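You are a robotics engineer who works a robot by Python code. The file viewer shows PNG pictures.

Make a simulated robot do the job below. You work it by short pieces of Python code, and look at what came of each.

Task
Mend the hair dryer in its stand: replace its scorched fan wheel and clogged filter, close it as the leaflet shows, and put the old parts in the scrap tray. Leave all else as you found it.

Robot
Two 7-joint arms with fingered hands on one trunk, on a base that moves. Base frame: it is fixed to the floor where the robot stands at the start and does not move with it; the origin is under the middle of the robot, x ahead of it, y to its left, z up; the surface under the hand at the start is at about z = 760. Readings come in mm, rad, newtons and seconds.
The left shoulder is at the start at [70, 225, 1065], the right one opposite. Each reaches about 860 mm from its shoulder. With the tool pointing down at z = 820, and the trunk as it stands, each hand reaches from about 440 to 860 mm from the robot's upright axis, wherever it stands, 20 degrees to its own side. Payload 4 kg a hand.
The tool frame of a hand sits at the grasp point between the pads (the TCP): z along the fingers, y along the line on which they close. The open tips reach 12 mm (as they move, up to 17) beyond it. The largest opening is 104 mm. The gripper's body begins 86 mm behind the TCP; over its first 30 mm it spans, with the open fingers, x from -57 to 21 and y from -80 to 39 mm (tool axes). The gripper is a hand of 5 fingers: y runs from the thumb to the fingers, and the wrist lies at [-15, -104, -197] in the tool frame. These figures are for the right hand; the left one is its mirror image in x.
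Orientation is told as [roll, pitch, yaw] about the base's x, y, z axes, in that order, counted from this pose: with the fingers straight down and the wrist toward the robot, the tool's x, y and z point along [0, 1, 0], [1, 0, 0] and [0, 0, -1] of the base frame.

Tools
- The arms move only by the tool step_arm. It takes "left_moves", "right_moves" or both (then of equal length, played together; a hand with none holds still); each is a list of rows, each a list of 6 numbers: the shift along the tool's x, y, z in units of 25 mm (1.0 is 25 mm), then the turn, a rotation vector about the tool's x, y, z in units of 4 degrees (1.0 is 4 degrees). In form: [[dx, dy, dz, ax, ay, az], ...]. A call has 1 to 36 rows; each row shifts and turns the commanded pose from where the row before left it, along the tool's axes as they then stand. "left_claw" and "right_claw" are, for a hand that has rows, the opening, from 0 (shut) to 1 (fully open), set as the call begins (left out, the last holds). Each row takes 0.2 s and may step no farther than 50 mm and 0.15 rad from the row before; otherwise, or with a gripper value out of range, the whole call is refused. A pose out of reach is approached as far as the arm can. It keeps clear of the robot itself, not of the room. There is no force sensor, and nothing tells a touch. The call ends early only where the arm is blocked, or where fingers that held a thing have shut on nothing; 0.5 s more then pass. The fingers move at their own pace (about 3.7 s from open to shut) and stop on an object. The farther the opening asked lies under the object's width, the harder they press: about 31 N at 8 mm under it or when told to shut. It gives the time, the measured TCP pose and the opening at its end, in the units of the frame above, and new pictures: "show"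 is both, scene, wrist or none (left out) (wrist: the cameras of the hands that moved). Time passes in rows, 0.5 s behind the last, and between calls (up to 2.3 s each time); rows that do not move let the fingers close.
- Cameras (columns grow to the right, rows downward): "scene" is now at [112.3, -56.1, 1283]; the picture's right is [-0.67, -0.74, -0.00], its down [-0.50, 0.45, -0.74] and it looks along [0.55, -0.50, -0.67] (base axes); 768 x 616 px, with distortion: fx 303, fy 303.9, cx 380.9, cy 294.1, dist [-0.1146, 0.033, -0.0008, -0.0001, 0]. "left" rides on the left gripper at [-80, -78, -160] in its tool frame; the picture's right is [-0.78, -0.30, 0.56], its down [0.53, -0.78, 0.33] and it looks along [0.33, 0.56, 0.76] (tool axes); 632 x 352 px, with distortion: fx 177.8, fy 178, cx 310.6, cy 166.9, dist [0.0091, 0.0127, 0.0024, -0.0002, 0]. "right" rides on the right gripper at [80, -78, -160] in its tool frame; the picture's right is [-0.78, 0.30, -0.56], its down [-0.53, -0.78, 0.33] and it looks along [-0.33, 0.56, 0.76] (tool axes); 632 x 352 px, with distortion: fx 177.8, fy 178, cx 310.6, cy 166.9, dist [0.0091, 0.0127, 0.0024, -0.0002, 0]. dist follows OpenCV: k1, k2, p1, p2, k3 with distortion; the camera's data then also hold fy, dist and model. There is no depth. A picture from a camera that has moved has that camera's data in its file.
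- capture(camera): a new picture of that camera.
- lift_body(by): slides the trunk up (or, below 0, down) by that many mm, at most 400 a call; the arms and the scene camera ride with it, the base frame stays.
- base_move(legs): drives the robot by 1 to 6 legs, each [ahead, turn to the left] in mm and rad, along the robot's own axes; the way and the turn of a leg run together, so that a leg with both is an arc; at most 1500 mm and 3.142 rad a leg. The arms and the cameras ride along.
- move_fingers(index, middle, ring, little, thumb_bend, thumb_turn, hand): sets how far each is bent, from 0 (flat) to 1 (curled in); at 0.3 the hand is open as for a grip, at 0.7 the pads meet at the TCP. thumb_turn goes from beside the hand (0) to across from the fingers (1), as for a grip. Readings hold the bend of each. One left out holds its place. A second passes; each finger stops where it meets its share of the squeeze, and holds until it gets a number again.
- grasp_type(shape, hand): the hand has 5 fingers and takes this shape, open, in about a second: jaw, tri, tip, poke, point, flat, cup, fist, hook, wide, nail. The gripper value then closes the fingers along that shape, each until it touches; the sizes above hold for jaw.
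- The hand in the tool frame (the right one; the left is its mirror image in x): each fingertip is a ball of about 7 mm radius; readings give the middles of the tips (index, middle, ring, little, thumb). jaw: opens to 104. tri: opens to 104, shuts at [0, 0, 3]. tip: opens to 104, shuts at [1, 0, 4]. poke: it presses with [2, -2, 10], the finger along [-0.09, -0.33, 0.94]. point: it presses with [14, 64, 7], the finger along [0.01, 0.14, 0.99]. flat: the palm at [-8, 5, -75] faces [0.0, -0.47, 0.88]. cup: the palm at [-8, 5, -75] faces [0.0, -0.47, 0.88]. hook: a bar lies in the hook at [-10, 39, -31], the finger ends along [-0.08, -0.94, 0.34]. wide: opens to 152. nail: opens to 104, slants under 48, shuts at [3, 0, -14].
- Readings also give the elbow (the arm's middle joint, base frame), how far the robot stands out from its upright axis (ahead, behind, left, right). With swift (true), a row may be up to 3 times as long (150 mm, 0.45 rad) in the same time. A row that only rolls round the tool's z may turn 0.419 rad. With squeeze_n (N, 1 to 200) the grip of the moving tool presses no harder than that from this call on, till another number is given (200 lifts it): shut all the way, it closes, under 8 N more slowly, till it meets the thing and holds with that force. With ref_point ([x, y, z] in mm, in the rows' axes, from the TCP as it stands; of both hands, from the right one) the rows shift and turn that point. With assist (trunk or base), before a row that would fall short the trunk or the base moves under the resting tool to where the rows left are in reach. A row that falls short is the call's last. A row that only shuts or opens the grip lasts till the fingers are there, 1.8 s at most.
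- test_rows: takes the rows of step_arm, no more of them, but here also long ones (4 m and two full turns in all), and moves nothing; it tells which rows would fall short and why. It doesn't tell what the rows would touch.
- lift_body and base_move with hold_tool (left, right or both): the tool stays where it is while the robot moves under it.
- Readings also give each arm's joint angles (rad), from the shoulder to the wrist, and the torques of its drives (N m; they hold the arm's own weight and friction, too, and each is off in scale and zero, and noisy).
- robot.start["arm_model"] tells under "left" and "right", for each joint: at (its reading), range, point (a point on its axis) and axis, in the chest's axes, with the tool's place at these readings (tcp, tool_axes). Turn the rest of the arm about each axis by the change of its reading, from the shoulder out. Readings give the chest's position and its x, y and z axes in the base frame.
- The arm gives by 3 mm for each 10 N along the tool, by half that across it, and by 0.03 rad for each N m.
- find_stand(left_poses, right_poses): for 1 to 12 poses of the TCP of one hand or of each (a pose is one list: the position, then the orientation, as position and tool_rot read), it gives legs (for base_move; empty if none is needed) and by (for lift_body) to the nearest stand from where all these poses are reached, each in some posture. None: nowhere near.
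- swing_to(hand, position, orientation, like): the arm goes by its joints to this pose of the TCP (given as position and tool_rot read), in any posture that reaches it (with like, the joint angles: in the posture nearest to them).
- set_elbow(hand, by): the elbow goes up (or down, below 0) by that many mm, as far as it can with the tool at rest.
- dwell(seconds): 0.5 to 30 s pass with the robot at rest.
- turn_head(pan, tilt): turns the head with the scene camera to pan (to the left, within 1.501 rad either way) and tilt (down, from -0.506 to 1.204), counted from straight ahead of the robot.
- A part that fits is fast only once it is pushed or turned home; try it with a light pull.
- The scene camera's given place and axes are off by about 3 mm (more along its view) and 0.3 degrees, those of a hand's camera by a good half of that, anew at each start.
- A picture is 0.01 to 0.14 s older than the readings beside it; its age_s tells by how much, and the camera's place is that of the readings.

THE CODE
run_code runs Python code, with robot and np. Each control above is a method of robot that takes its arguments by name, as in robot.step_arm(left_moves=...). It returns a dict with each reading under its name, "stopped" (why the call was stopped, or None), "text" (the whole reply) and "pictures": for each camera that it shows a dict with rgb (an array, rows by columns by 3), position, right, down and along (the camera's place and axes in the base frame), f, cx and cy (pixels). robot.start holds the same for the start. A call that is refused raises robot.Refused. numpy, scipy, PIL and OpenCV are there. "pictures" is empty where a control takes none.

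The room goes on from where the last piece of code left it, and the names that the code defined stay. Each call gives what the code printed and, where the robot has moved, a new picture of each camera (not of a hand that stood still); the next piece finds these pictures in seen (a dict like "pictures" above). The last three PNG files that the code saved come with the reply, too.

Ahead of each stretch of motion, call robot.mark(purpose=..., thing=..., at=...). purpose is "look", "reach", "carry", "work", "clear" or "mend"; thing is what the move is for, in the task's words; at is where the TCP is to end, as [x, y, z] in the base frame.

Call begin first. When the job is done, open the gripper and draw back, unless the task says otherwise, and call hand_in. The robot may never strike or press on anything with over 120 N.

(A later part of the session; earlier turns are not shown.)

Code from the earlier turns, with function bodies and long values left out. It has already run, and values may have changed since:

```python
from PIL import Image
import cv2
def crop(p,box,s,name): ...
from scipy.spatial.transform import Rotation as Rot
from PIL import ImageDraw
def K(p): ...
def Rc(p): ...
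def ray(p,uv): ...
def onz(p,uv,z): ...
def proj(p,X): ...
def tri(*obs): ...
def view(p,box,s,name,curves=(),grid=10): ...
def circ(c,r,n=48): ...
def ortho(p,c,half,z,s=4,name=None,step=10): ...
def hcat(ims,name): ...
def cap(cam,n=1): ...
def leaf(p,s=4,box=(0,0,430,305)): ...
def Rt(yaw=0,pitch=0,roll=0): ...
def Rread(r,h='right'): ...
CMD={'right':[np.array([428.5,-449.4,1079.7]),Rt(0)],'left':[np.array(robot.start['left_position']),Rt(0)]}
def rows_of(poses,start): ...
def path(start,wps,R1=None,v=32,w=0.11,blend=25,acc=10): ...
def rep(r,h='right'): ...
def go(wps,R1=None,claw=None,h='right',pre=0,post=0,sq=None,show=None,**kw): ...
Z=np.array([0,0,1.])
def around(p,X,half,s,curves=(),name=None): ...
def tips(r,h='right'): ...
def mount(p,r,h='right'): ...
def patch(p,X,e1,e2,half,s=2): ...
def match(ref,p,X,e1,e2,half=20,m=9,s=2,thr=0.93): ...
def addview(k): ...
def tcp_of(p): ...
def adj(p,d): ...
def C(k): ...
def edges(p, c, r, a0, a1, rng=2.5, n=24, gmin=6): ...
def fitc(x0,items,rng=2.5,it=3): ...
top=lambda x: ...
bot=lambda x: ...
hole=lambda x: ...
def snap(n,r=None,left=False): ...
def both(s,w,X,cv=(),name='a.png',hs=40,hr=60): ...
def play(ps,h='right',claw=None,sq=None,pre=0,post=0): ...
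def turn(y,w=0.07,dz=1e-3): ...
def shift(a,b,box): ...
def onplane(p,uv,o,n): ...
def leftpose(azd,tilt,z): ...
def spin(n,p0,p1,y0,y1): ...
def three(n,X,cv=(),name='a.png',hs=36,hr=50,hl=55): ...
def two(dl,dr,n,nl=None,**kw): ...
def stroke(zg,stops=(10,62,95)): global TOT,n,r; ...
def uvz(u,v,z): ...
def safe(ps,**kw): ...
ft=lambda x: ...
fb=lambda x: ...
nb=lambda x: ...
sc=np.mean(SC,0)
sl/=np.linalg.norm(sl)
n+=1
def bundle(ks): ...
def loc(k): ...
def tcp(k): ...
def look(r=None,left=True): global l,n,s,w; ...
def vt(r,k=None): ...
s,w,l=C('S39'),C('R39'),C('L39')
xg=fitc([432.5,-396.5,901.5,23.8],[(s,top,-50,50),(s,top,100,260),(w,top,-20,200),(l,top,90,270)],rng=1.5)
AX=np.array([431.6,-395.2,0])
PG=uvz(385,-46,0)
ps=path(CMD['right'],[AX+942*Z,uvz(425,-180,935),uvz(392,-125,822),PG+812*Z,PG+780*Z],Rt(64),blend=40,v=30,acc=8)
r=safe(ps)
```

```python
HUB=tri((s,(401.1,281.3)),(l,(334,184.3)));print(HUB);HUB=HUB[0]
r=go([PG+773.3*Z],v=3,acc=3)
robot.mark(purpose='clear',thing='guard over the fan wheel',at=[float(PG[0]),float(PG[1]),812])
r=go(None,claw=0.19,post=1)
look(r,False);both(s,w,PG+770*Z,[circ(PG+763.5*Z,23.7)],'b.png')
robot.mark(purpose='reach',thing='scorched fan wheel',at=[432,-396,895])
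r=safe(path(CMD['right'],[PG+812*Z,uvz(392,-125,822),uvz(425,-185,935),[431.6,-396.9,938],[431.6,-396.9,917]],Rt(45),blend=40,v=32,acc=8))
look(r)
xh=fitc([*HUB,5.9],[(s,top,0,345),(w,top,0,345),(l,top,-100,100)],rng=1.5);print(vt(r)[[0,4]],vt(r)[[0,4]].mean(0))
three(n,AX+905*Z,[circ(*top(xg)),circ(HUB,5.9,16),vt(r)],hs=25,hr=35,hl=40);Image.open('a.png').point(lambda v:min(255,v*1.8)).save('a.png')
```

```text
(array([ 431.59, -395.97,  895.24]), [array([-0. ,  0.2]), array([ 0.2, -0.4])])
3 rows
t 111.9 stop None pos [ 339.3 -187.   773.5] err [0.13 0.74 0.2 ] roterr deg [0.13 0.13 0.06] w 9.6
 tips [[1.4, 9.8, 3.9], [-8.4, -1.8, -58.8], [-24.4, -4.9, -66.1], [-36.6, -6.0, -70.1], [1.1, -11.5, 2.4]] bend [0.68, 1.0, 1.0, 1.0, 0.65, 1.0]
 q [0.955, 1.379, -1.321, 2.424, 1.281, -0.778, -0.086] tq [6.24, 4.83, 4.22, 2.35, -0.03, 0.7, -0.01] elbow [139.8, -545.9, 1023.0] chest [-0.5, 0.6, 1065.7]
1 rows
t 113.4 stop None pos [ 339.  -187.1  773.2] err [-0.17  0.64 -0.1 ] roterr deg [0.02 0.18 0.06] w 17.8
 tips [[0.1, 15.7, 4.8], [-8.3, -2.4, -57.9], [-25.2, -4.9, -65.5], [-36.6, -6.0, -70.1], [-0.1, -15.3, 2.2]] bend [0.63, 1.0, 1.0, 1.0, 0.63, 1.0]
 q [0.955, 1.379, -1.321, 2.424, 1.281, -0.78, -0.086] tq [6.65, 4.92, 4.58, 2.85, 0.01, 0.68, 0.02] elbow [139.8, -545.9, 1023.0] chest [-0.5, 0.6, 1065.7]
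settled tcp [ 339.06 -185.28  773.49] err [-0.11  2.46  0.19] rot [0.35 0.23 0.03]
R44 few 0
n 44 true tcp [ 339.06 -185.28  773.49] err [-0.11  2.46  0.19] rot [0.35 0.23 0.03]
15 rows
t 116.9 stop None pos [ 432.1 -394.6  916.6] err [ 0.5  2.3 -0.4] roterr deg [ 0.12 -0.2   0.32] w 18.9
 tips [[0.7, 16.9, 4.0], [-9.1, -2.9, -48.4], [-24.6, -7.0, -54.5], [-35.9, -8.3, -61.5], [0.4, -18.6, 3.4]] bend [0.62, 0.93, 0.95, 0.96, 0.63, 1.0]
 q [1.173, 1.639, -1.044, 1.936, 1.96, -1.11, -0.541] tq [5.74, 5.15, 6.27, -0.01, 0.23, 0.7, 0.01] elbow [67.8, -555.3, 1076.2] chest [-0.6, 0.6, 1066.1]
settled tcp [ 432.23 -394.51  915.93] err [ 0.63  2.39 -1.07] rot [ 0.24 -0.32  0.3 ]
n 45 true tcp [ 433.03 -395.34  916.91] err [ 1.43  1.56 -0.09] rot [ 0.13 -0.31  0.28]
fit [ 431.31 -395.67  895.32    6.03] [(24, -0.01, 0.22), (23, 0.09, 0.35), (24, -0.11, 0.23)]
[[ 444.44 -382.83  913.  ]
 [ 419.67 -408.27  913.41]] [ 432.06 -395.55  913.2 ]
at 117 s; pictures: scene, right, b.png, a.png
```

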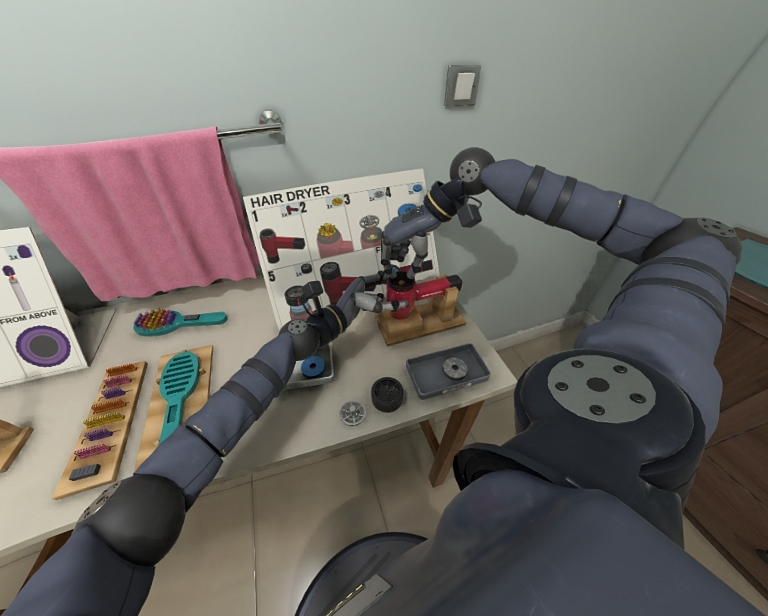

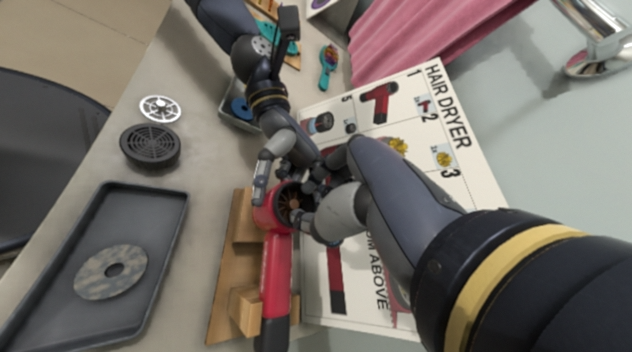

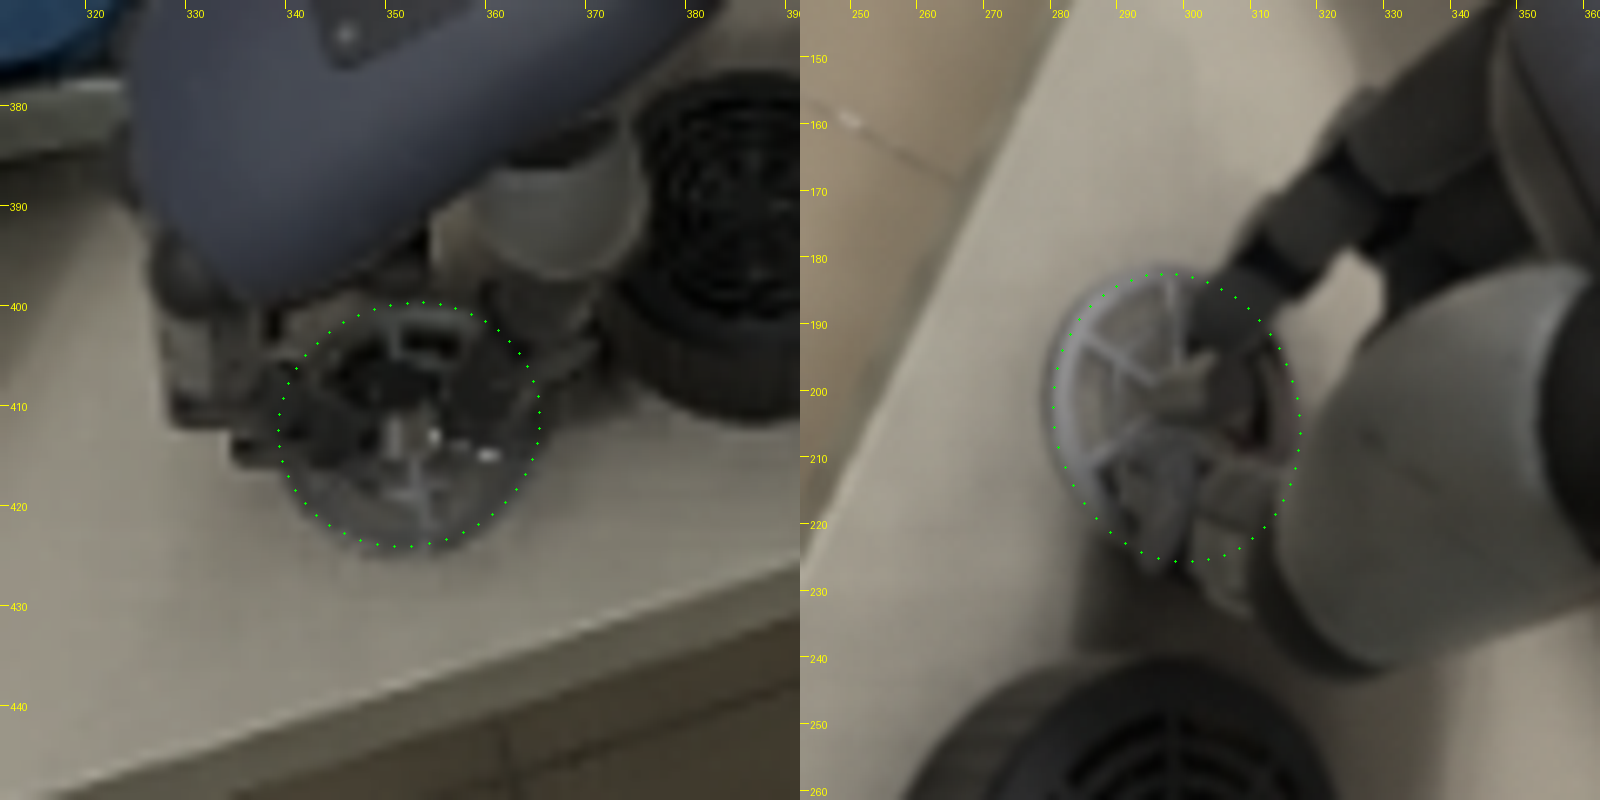

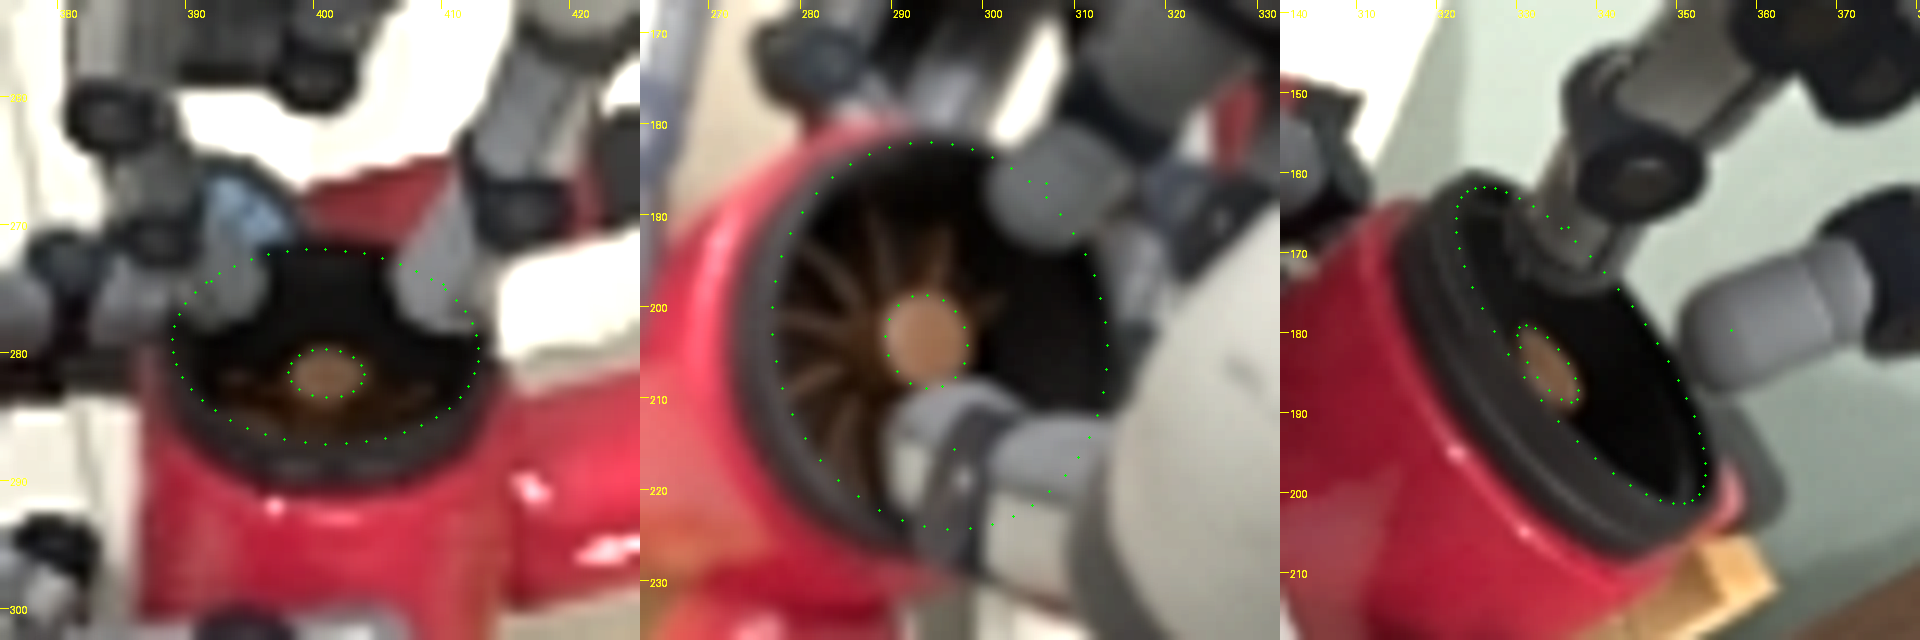

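```python
def bright(im,g=2.): return im.point(lambda v:min(255,v*g))
def side(p,k,x=0,half=50,sc_=8):
    o,R=tcp(k);a=np.arange(-half*sc_,half*sc_)/sc_;Uu,Ww=np.meshgrid(a,a)
    X=o+x*R[:,0]-Uu[...,None]*R[:,1]+(Ww[...,None]-15)*R[:,2]
    uv=proj(p,X.reshape(-1,3)).astype(np.float32).reshape(*Uu.shape,2)
    im=bright(Image.fromarray(cv2.remap(p['rgb'],uv[...,0],uv[...,1],cv2.INTER_CUBIC)),1.6);d=ImageDraw.Draw(im)
    for t in range(-40,41,10):
        for z in range(-60,31,10):
            px,py=(half-t)*sc_,(z+15+half)*sc_;d.ellipse([px-1,py-1,px+1,py+1],fill='lime')
            if t==40:d.text((2,py-5),str(z),fill='yellow')
        d.text((px-5,2),str(t),fill='yellow')
    return im
hcat([side(C('S39'),'R39'),side(C('S45'),'R45')],'a.png')
l43=C('L43');cv=[circ(np.r_[xh[:2],898.5],22.,72),circ(np.r_[xh[:2],901.5],24.3,36)]
hcat([bright(around(l43,AX+899*Z,27,16,cv),3.5),bright(around(l43,AX+899*Z,27,16,[]),3.5)],'b.png')
hcat([bright(around(w,AX+899*Z,27,16,cv),3.5),bright(around(w,AX+899*Z,27,16,[]),3.5)],'c.png')
```

```text
at 117 s; pictures: a.png, b.png, c.png
```

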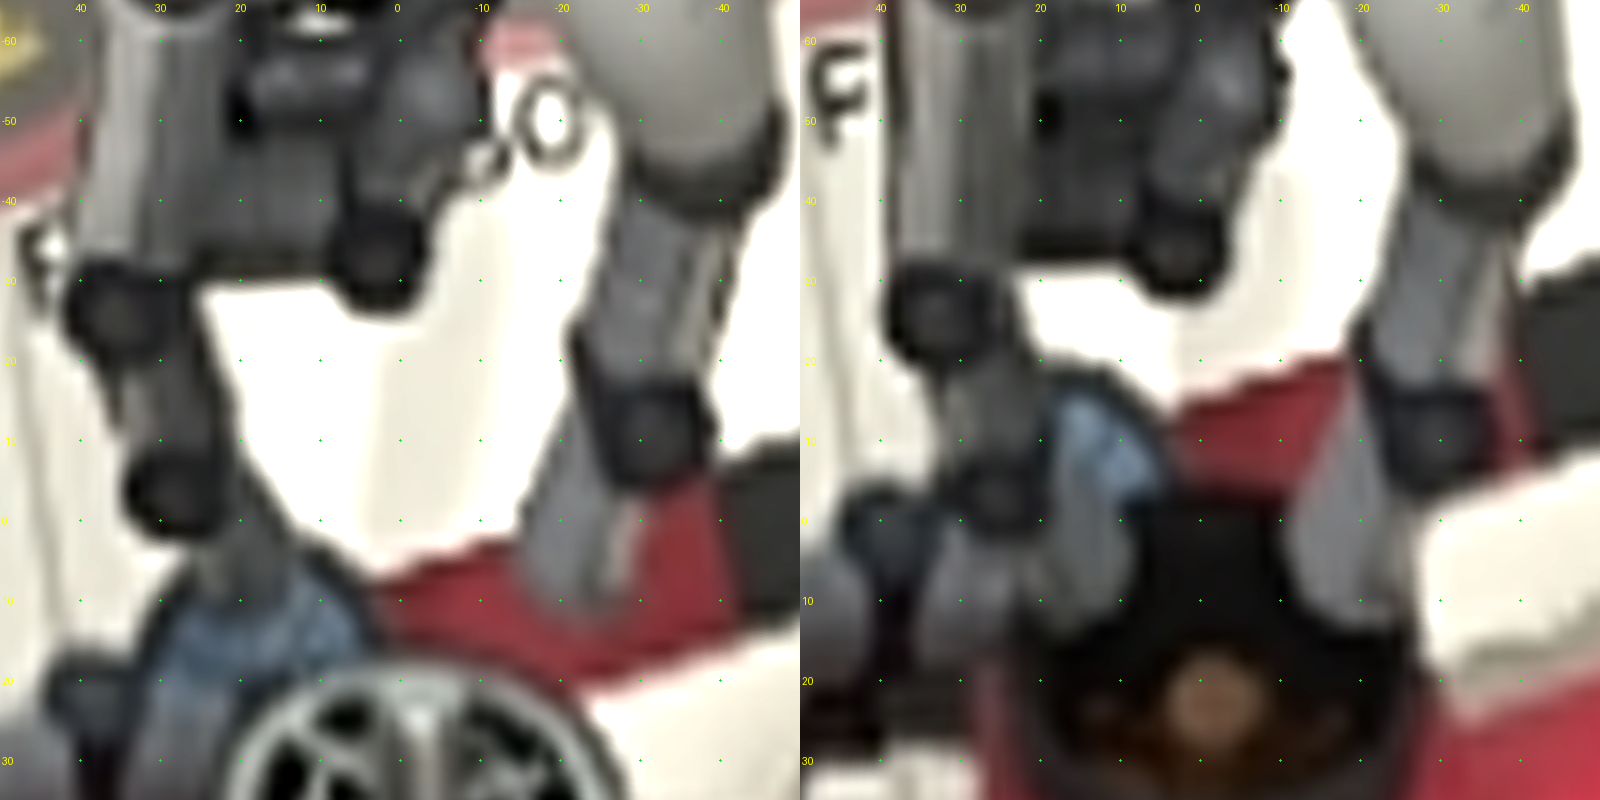

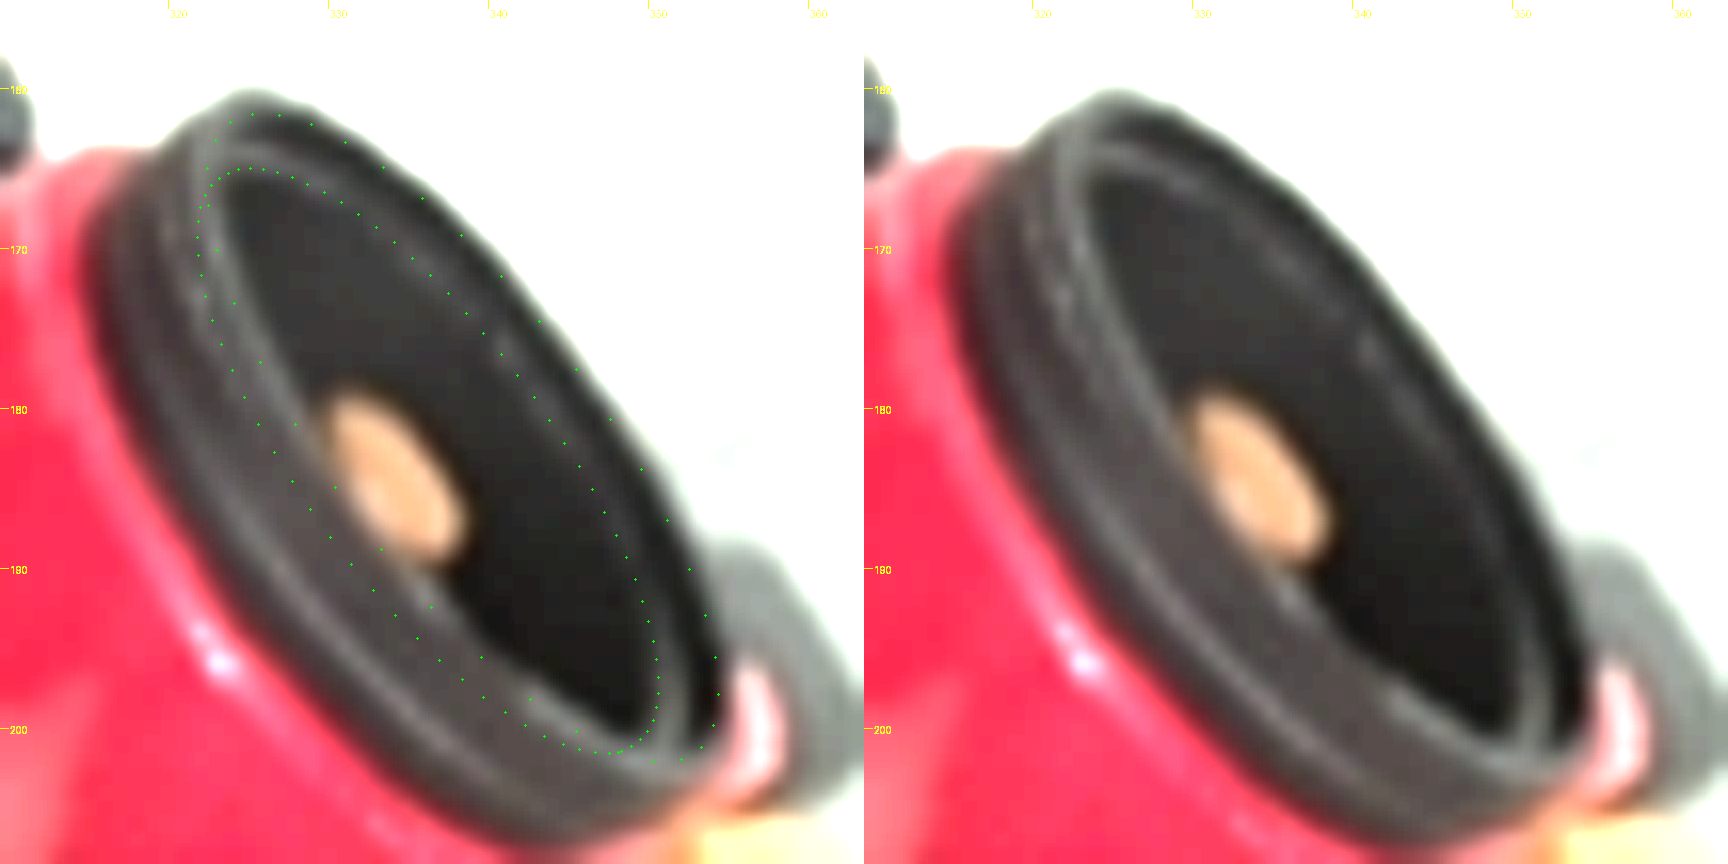

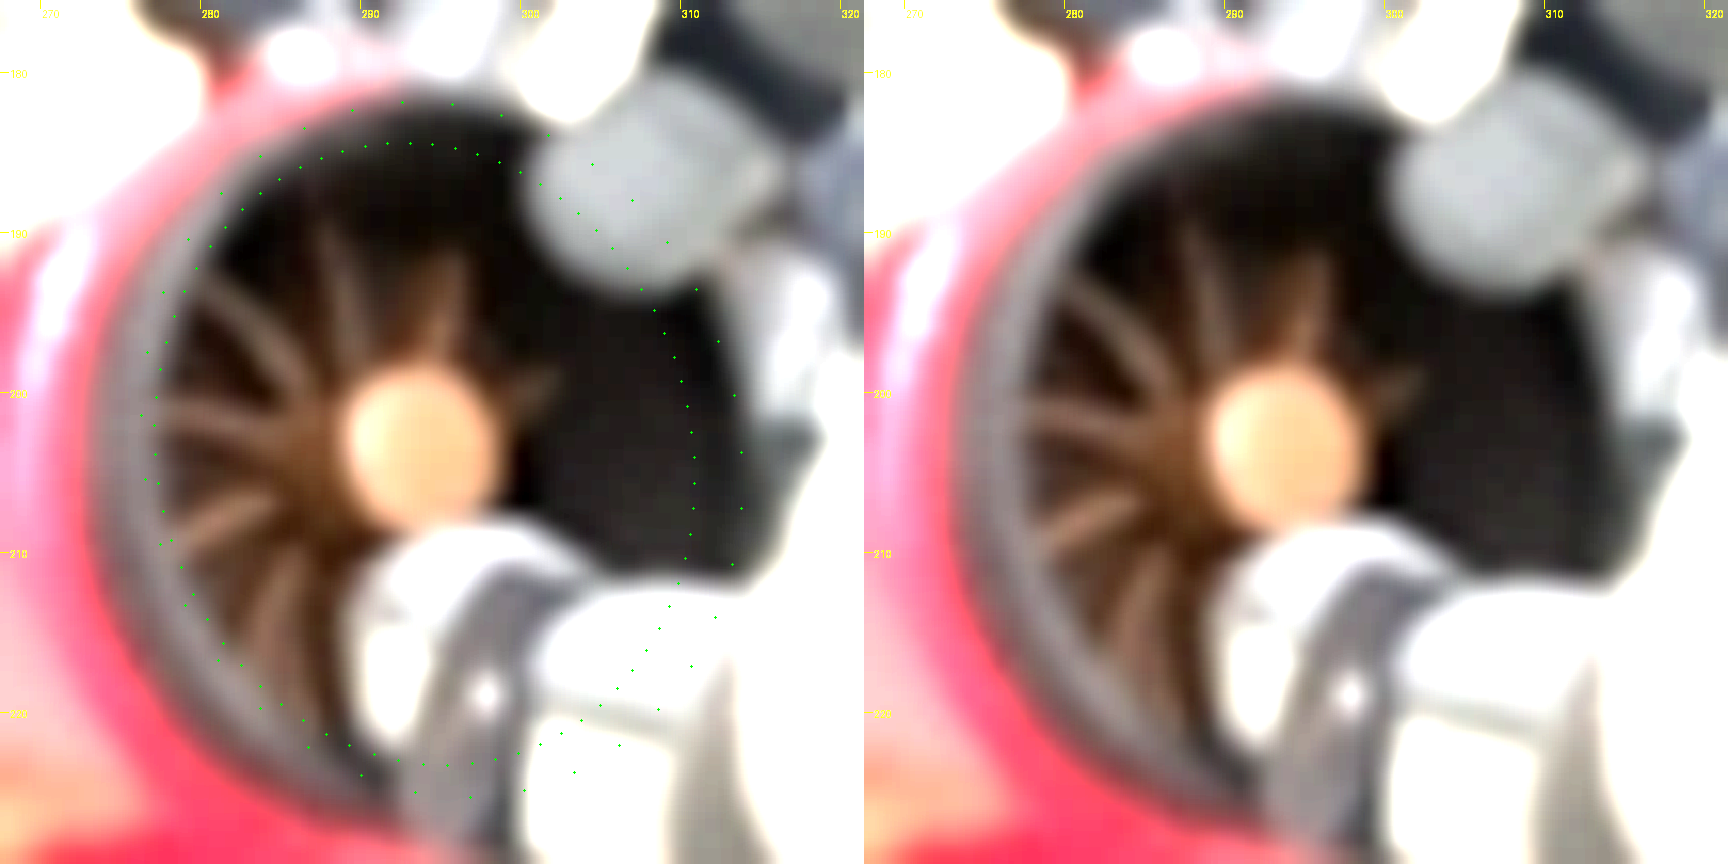

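```python
PH=np.array([431.0,-397.1,0])
r=go([PH+900*Z],v=4,acc=2,claw=0.14)
look(r);print(vt(r)[[0,4]],vt(r)[[0,4]].mean(0))
def show3(cv=(),name='a.png',X=None,g=1.8):
    three(n,AX+905*Z if X is None else X,cv,name,hs=25,hr=35,hl=40);bright(Image.open(name),g).save(name)
show3([circ(xh[:3],6,16),vt(r)])
```

```text
6 rows
t 118.5 stop None pos [ 431.  -397.4  900.9] err [ 0.  -0.3  0.9] roterr deg [ 0.12 -0.36  0.32] w 16.3
 tips [[1.3, 10.2, 2.1], [-8.0, -2.5, -49.4], [-25.7, -6.7, -57.8], [-35.5, -8.2, -64.4], [-0.6, -11.3, 2.4]] bend [0.7, 0.95, 0.97, 0.98, 0.65, 1.0]
 q [1.145, 1.651, -1.072, 1.946, 1.955, -1.058, -0.562] tq [5.25, 5.53, 6.15, -0.03, 0.26, 0.55, 0.05] elbow [65.4, -553.6, 1079.5] chest [-0.7, 0.7, 1066.1]
settled tcp [ 431.4  -395.01  900.85] err [0.4  2.09 0.85] rot [ 0.21 -0.28  0.29]
n 46 true tcp [ 431.92 -395.26  900.52] err [0.92 1.84 0.52] rot [ 0.15 -0.27  0.26]
[[ 438.18 -387.1   898.47]
 [ 424.4  -403.71  898.06]] [ 431.29 -395.4   898.26]
at 118 s; pictures: scene, right, a.png
```

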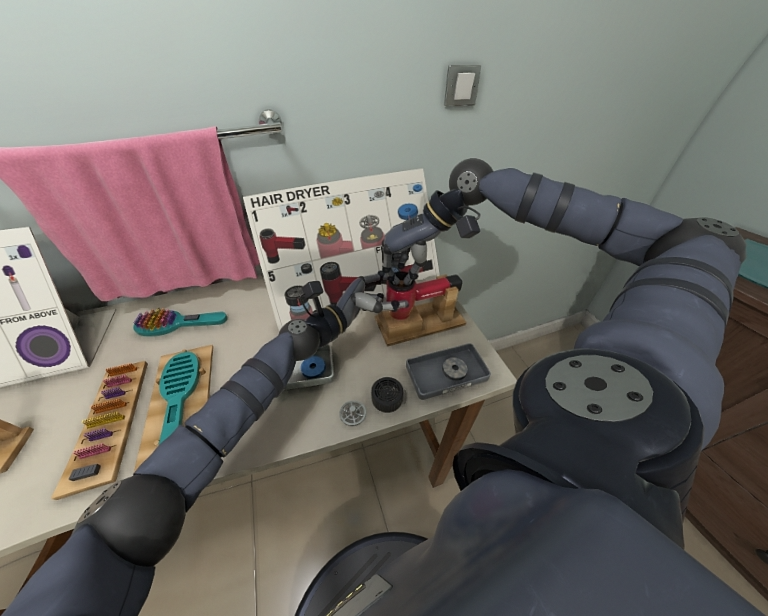

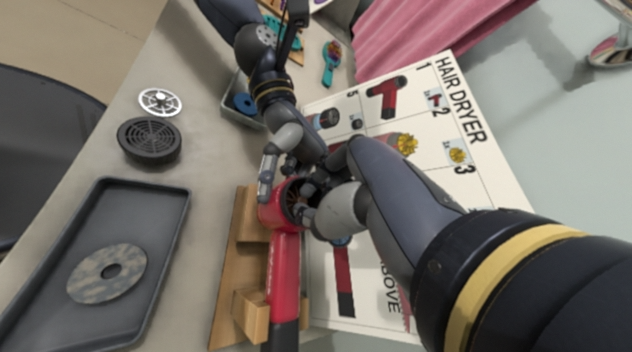

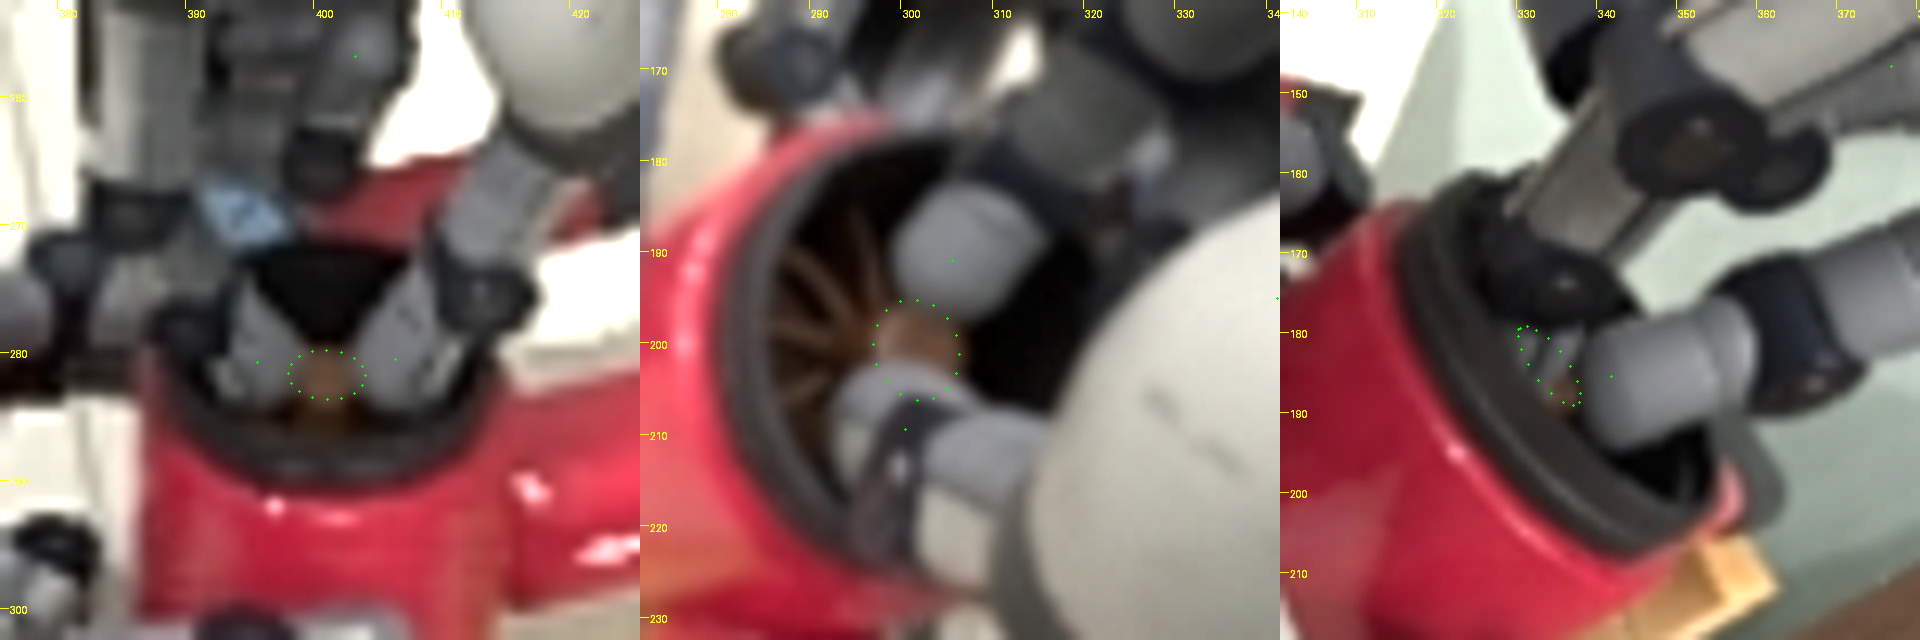

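```python
r=go([PH+897*Z],v=1.5,acc=1.5,claw=0.175,pre=3)
look(r);print(vt(r)[[0,4]],vt(r)[[0,4]].mean(0),r['left_joint torques'])
show3([circ(xh[:3],6,16),vt(r)])
```

```text
5 rows
t 120.0 stop None pos [ 431.1 -395.7  896.9] err [ 0.1  1.4 -0.1] roterr deg [ 0.12 -0.36  0.32] w 18.2
 tips [[1.5, 9.8, 2.0], [-8.0, -2.5, -49.4], [-25.7, -6.7, -57.8], [-35.5, -8.2, -64.4], [0.0, -13.2, 1.9]] bend [0.68, 0.95, 0.97, 0.98, 0.64, 1.0]
 q [1.141, 1.649, -1.075, 1.946, 1.957, -1.051, -0.567] tq [4.53, 5.63, 5.45, -0.45, 0.1, 0.6, -0.03] elbow [65.4, -553.6, 1079.5] chest [-0.9, 0.8, 1066.1]
settled tcp [ 430.6  -395.87  899.05] err [-0.4   1.23  2.05] rot [ 0.17 -0.28  0.47]
n 47 true tcp [ 432.08 -395.38  898.84] err [1.08 1.72 1.84] rot [ 0.17 -0.32  0.37]
[[ 437.91 -387.35  896.9 ]
 [ 422.82 -404.77  896.86]] [ 430.36 -396.06  896.88] [12.86, -6.2, 2.86, 4.07, 0.02, -0.78, 0.08]
at 120 s; pictures: scene, a.png
```

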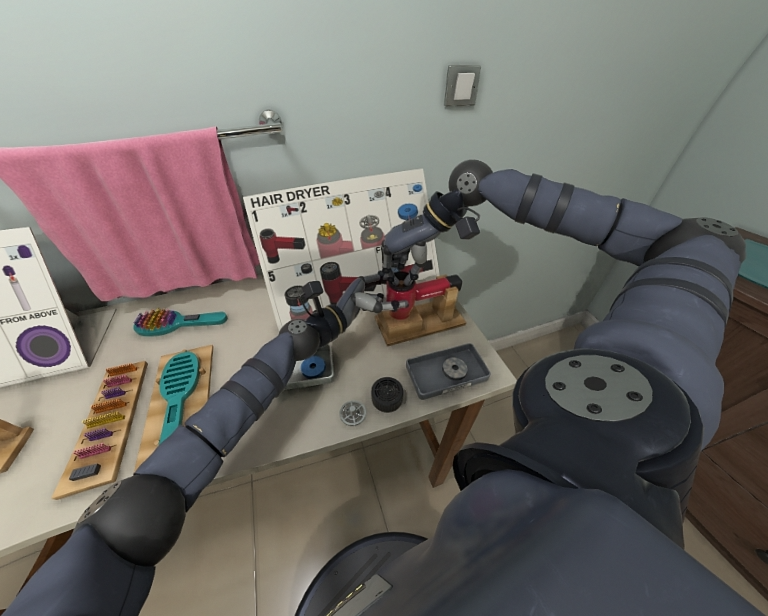

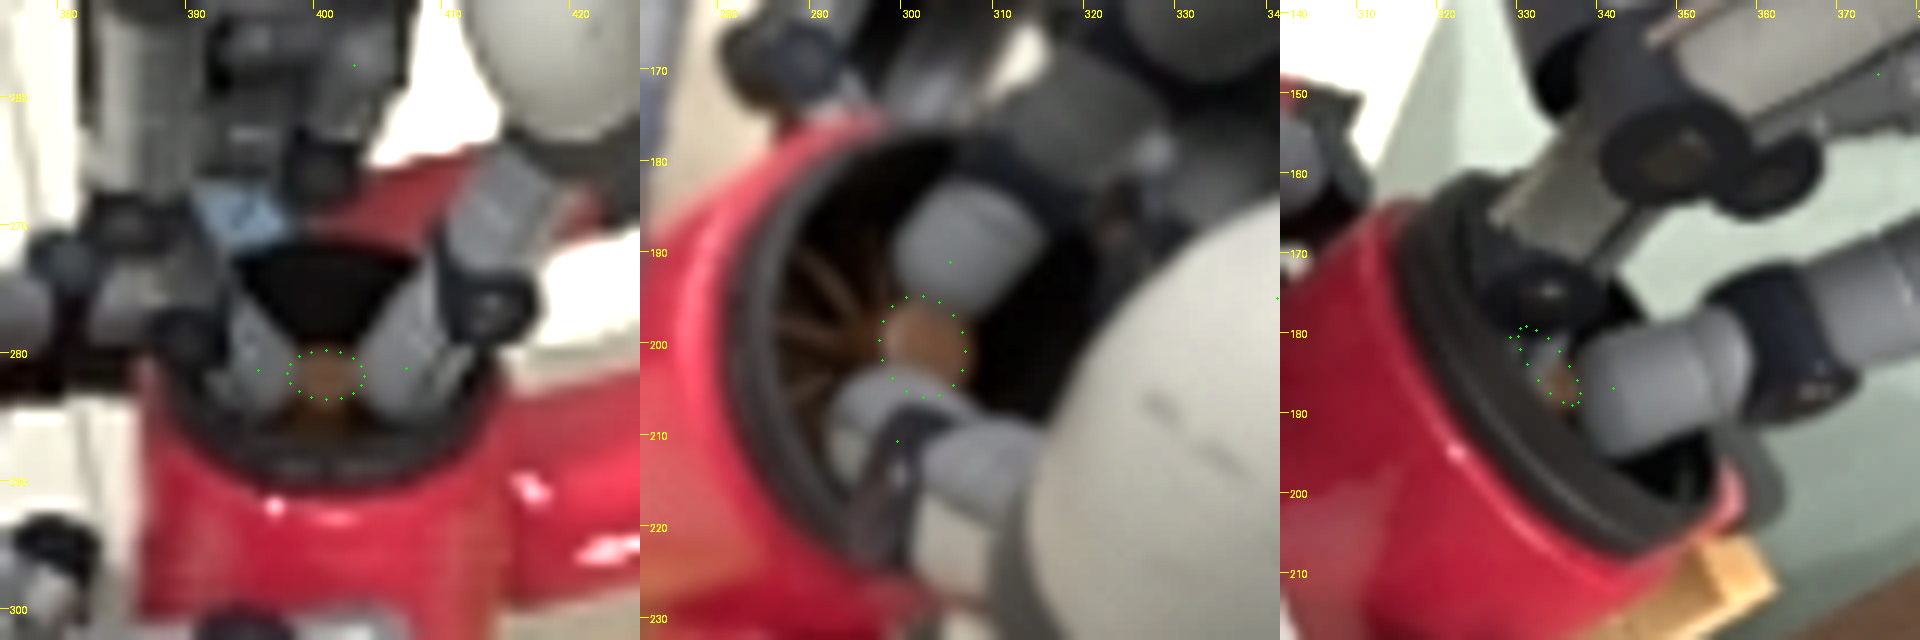

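```python
r=go(None,claw=0.,sq=14,post=1)
look(r);print(vt(r)[[0,4]]);show3([circ(xh[:3],6,16),vt(r)])
PFAN=sc+42*sl
robot.mark(purpose='carry',thing='scorched fan wheel',at=[float(PFAN[0]),float(PFAN[1]),788])
r=go([PH+905*Z],v=2,acc=2)
look(r);print(vt(r)[[0,4]],r['left_joint torques']);show3([circ(xh[:3],6,16),vt(r)],'b.png')
```

```text
1 rows
t 120.9 stop None pos [ 430.9 -395.9  896.7] err [-0.1  1.2 -0.3] roterr deg [ 0.12 -0.36  0.32] w 16.1
 tips [[0.5, 9.6, 2.5], [-8.5, -4.0, -52.6], [-24.9, -6.1, -61.0], [-35.9, -6.8, -66.9], [1.0, -10.5, 0.5]] bend [0.69, 0.97, 0.99, 1.0, 0.65, 1.0]
 q [1.141, 1.651, -1.075, 1.946, 1.955, -1.051, -0.567] tq [5.14, 4.96, 5.76, -0.46, -0.03, 0.58, 0.04] elbow [65.4, -553.6, 1079.5] chest [-0.9, 0.7, 1066.1]
settled tcp [ 430.48 -396.11  898.86] err [-0.52  0.99  1.86] rot [ 0.16 -0.23  0.41]
n 48 true tcp [ 431.92 -395.59  898.57] err [0.92 1.51 1.57] rot [ 0.18 -0.29  0.31]
[[ 438.33 -388.41  896.13]
 [ 423.83 -402.35  898.01]]
4 rows
t 122.2 stop None pos [ 430.2 -397.   904.3] err [-0.8  0.1 -0.7] roterr deg [ 0.12 -0.2   0.32] w 10.8
 tips [[1.1, 7.4, 2.1], [-7.7, -3.6, -57.5], [-25.1, -4.1, -64.0], [-36.6, -6.1, -69.4], [0.4, -5.6, 1.0]] bend [0.71, 1.0, 1.0, 1.0, 0.67, 1.0]
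 q [1.148, 1.649, -1.061, 1.944, 1.958, -1.073, -0.557] tq [6.04, 4.71, 6.42, -0.39, 0.36, 0.67, -0.03] elbow [65.4, -553.6, 1079.5] chest [-0.6, 0.6, 1066.1]
settled tcp [ 431.73 -395.52  905.2 ] err [0.73 1.58 0.2 ] rot [ 0.15 -0.25  0.27]
n 49 true tcp [ 431.82 -395.39  905.18] err [0.82 1.71 0.18] rot [ 0.12 -0.23  0.28]
[[ 436.25 -389.36  903.12]
 [ 427.6  -399.09  904.16]] [13.2, -5.93, 2.78, 3.89, -0.09, -0.55, 0.1]
at 122 s; pictures: scene, right, a.png, b.png
```

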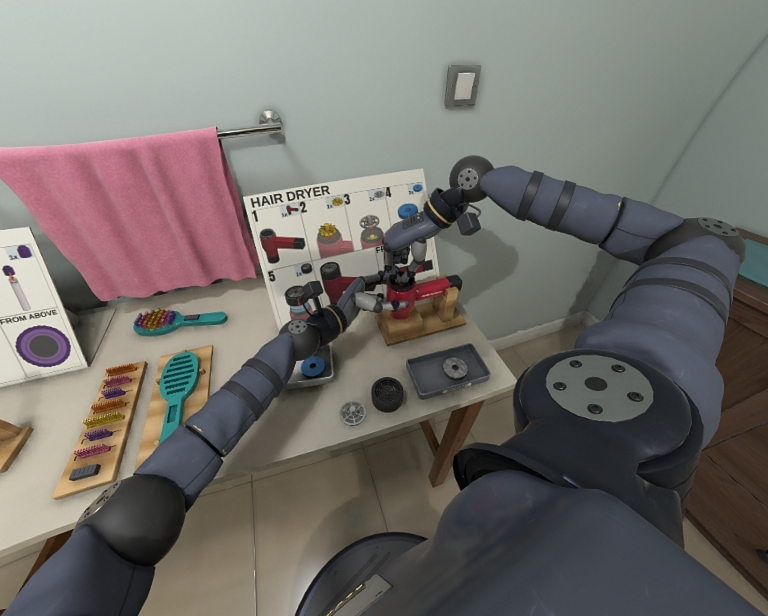

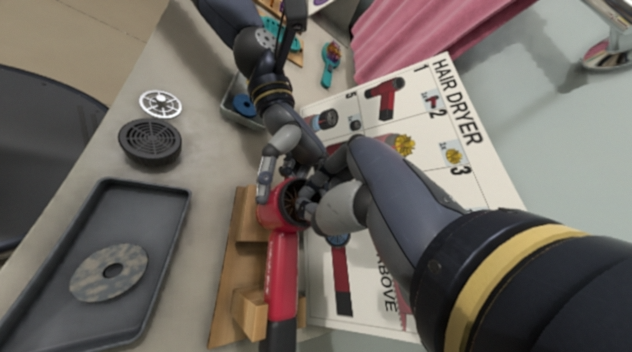

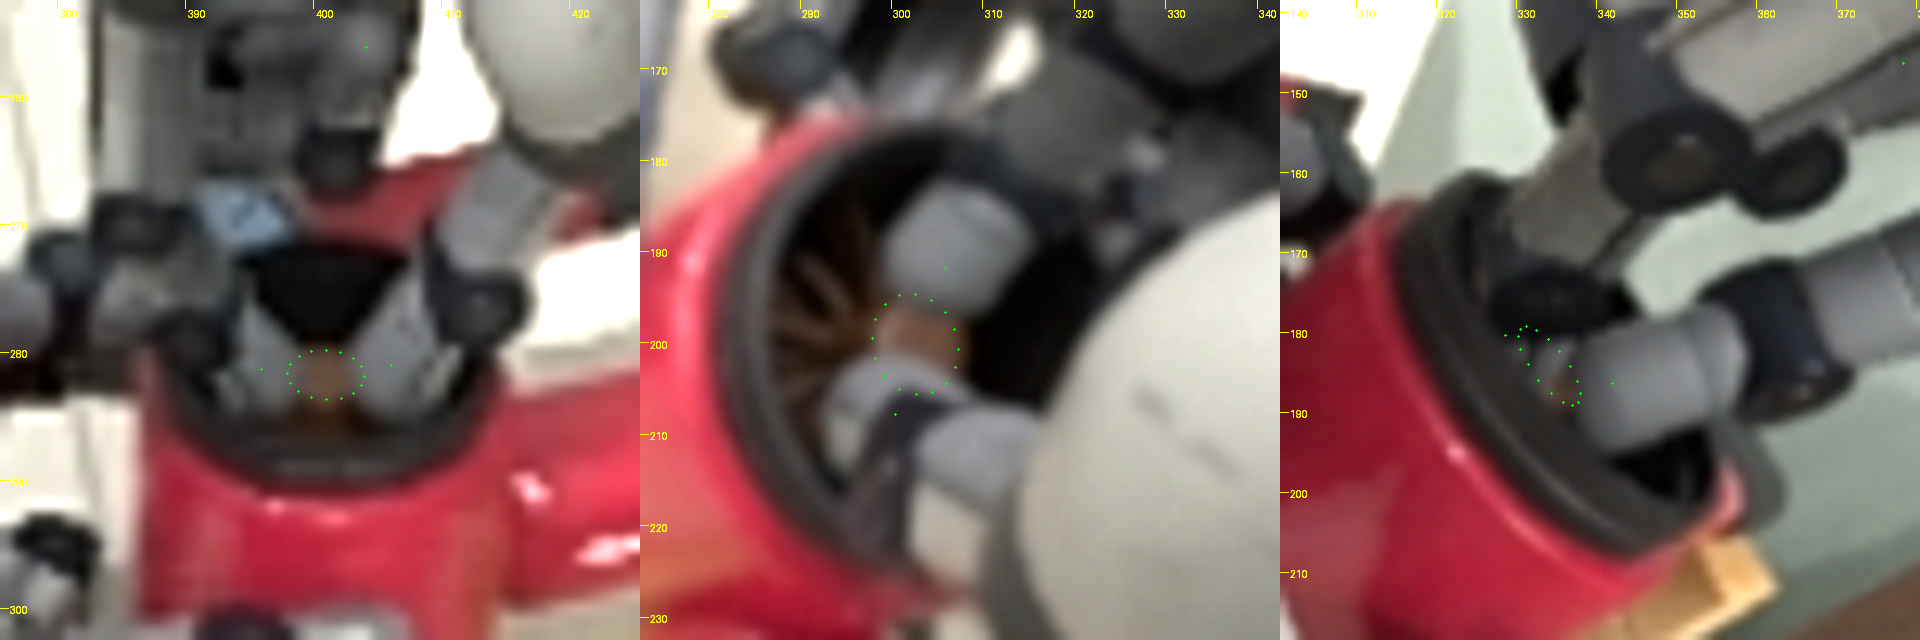

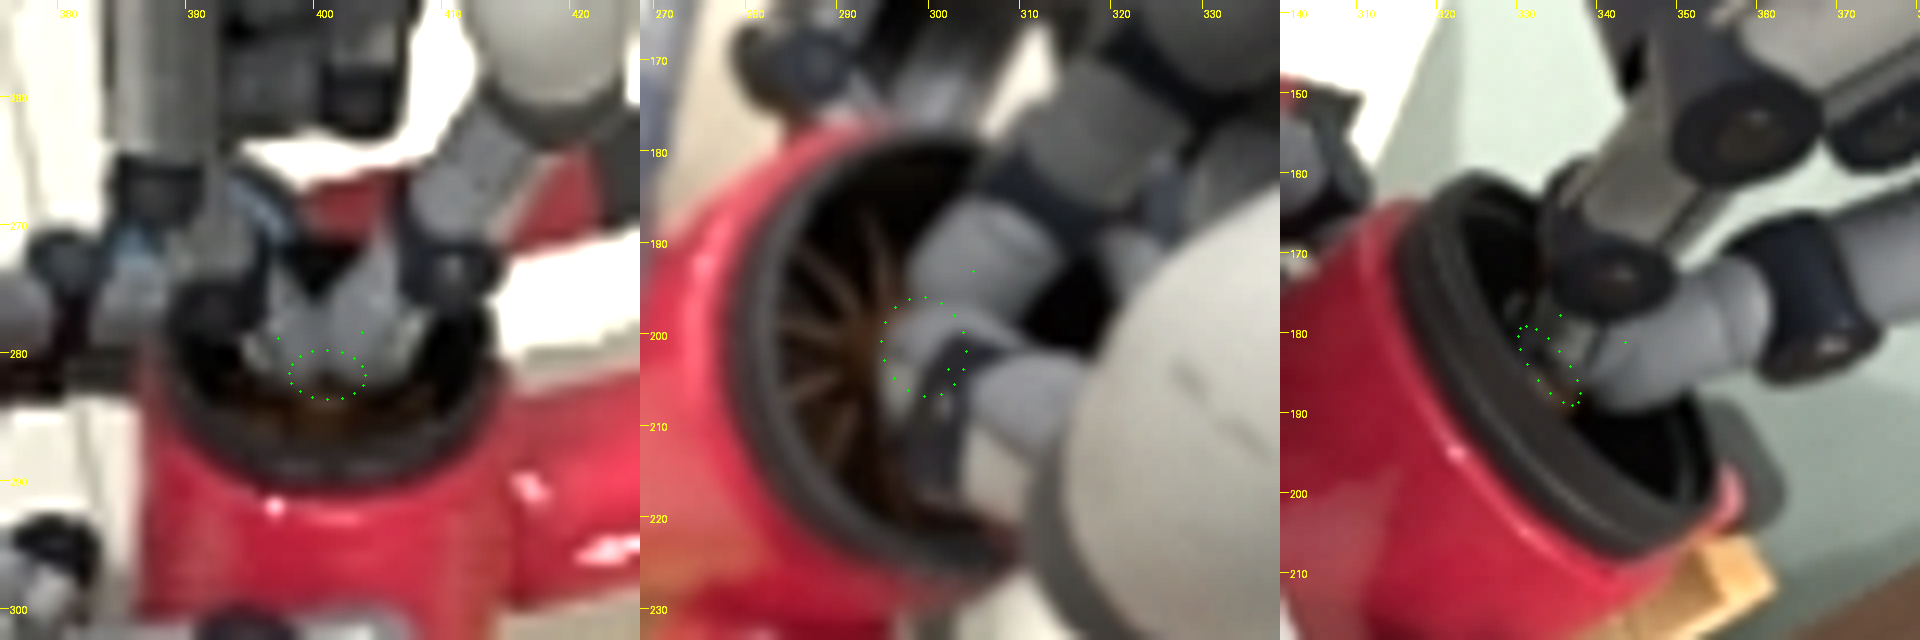

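```python
robot.mark(purpose='mend',thing='scorched fan wheel (grip it deeper)',at=[431,-396,895])
RH=Rt(45)@Rot.from_euler('x',-2,degrees=True).as_matrix()
r=go([PH+897*Z],RH,v=2.5,acc=2.5,claw=0.165,pre=4)
look(r);print(vt(r)[[0,4]])
r=go([PH+889.5*Z],v=1.5,acc=1.5,claw=0.,sq=8,post=1)
look(r);print(vt(r)[[0,4]],r['left_joint torques']);show3([circ(xh[:3],6,16),vt(r)])
```

```text
8 rows
t 124.8 stop None pos [ 431.8 -395.   899.4] err [0.8 2.1 2.4] roterr deg [ 0.   -0.33 -0.03] w 15.5
 tips [[0.8, 13.5, 3.8], [-8.0, -4.4, -46.8], [-24.5, -7.1, -55.9], [-36.2, -7.5, -62.7], [0.0, -13.2, 3.3]] bend [0.65, 0.93, 0.95, 0.96, 0.65, 1.0]
 q [1.136, 1.67, -1.082, 1.95, 1.988, -1.014, -0.593] tq [2.85, 4.98, 3.54, 0.32, -0.05, -0.13, -0.02] elbow [56.8, -554.2, 1080.9] chest [-1.0, 1.0, 1066.2]
settled tcp [ 431.84 -395.58  901.43] err [0.84 1.52 4.43] rot [-0.02 -0.33  0.07]
n 50 true tcp [ 432.4  -395.09  900.89] err [1.4  2.01 3.89] rot [ 0.01 -0.31  0.03]
[[ 441.48 -384.88  897.62]
 [ 423.18 -404.34  897.08]]
6 rows
t 126.5 stop None pos [ 430.  -397.3  895.4] err [-1.  -0.2  5.9] roterr deg [-0.36 -0.21  0.02] w 6.5
 tips [[1.1, 11.1, 4.0], [-8.4, -2.9, -57.0], [-24.8, -7.3, -64.2], [-36.7, -8.1, -68.6], [0.0, -11.2, 2.5]] bend [0.66, 0.99, 1.0, 1.0, 0.68, 1.0]
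 q [1.129, 1.67, -1.087, 1.951, 1.981, -1.005, -0.595] tq [0.19, 2.95, 1.44, 0.26, -0.38, -0.14, -0.1] elbow [56.8, -554.2, 1080.9] chest [-1.7, 0.5, 1064.8]
settled tcp [ 430.42 -395.46  896.8 ] err [-0.58  1.64  7.3 ] rot [-0.22 -0.18 -0.04]
n 51 true tcp [ 431.02 -395.48  897.09] err [0.02 1.62 7.59] rot [-0.28 -0.2  -0.04]
[[ 438.21 -386.78  893.47]
 [ 423.17 -403.34  894.21]] [12.92, -7.13, 2.93, 5.19, 0.1, -0.97, -0.02]
at 126 s; pictures: scene, right, a.png
```

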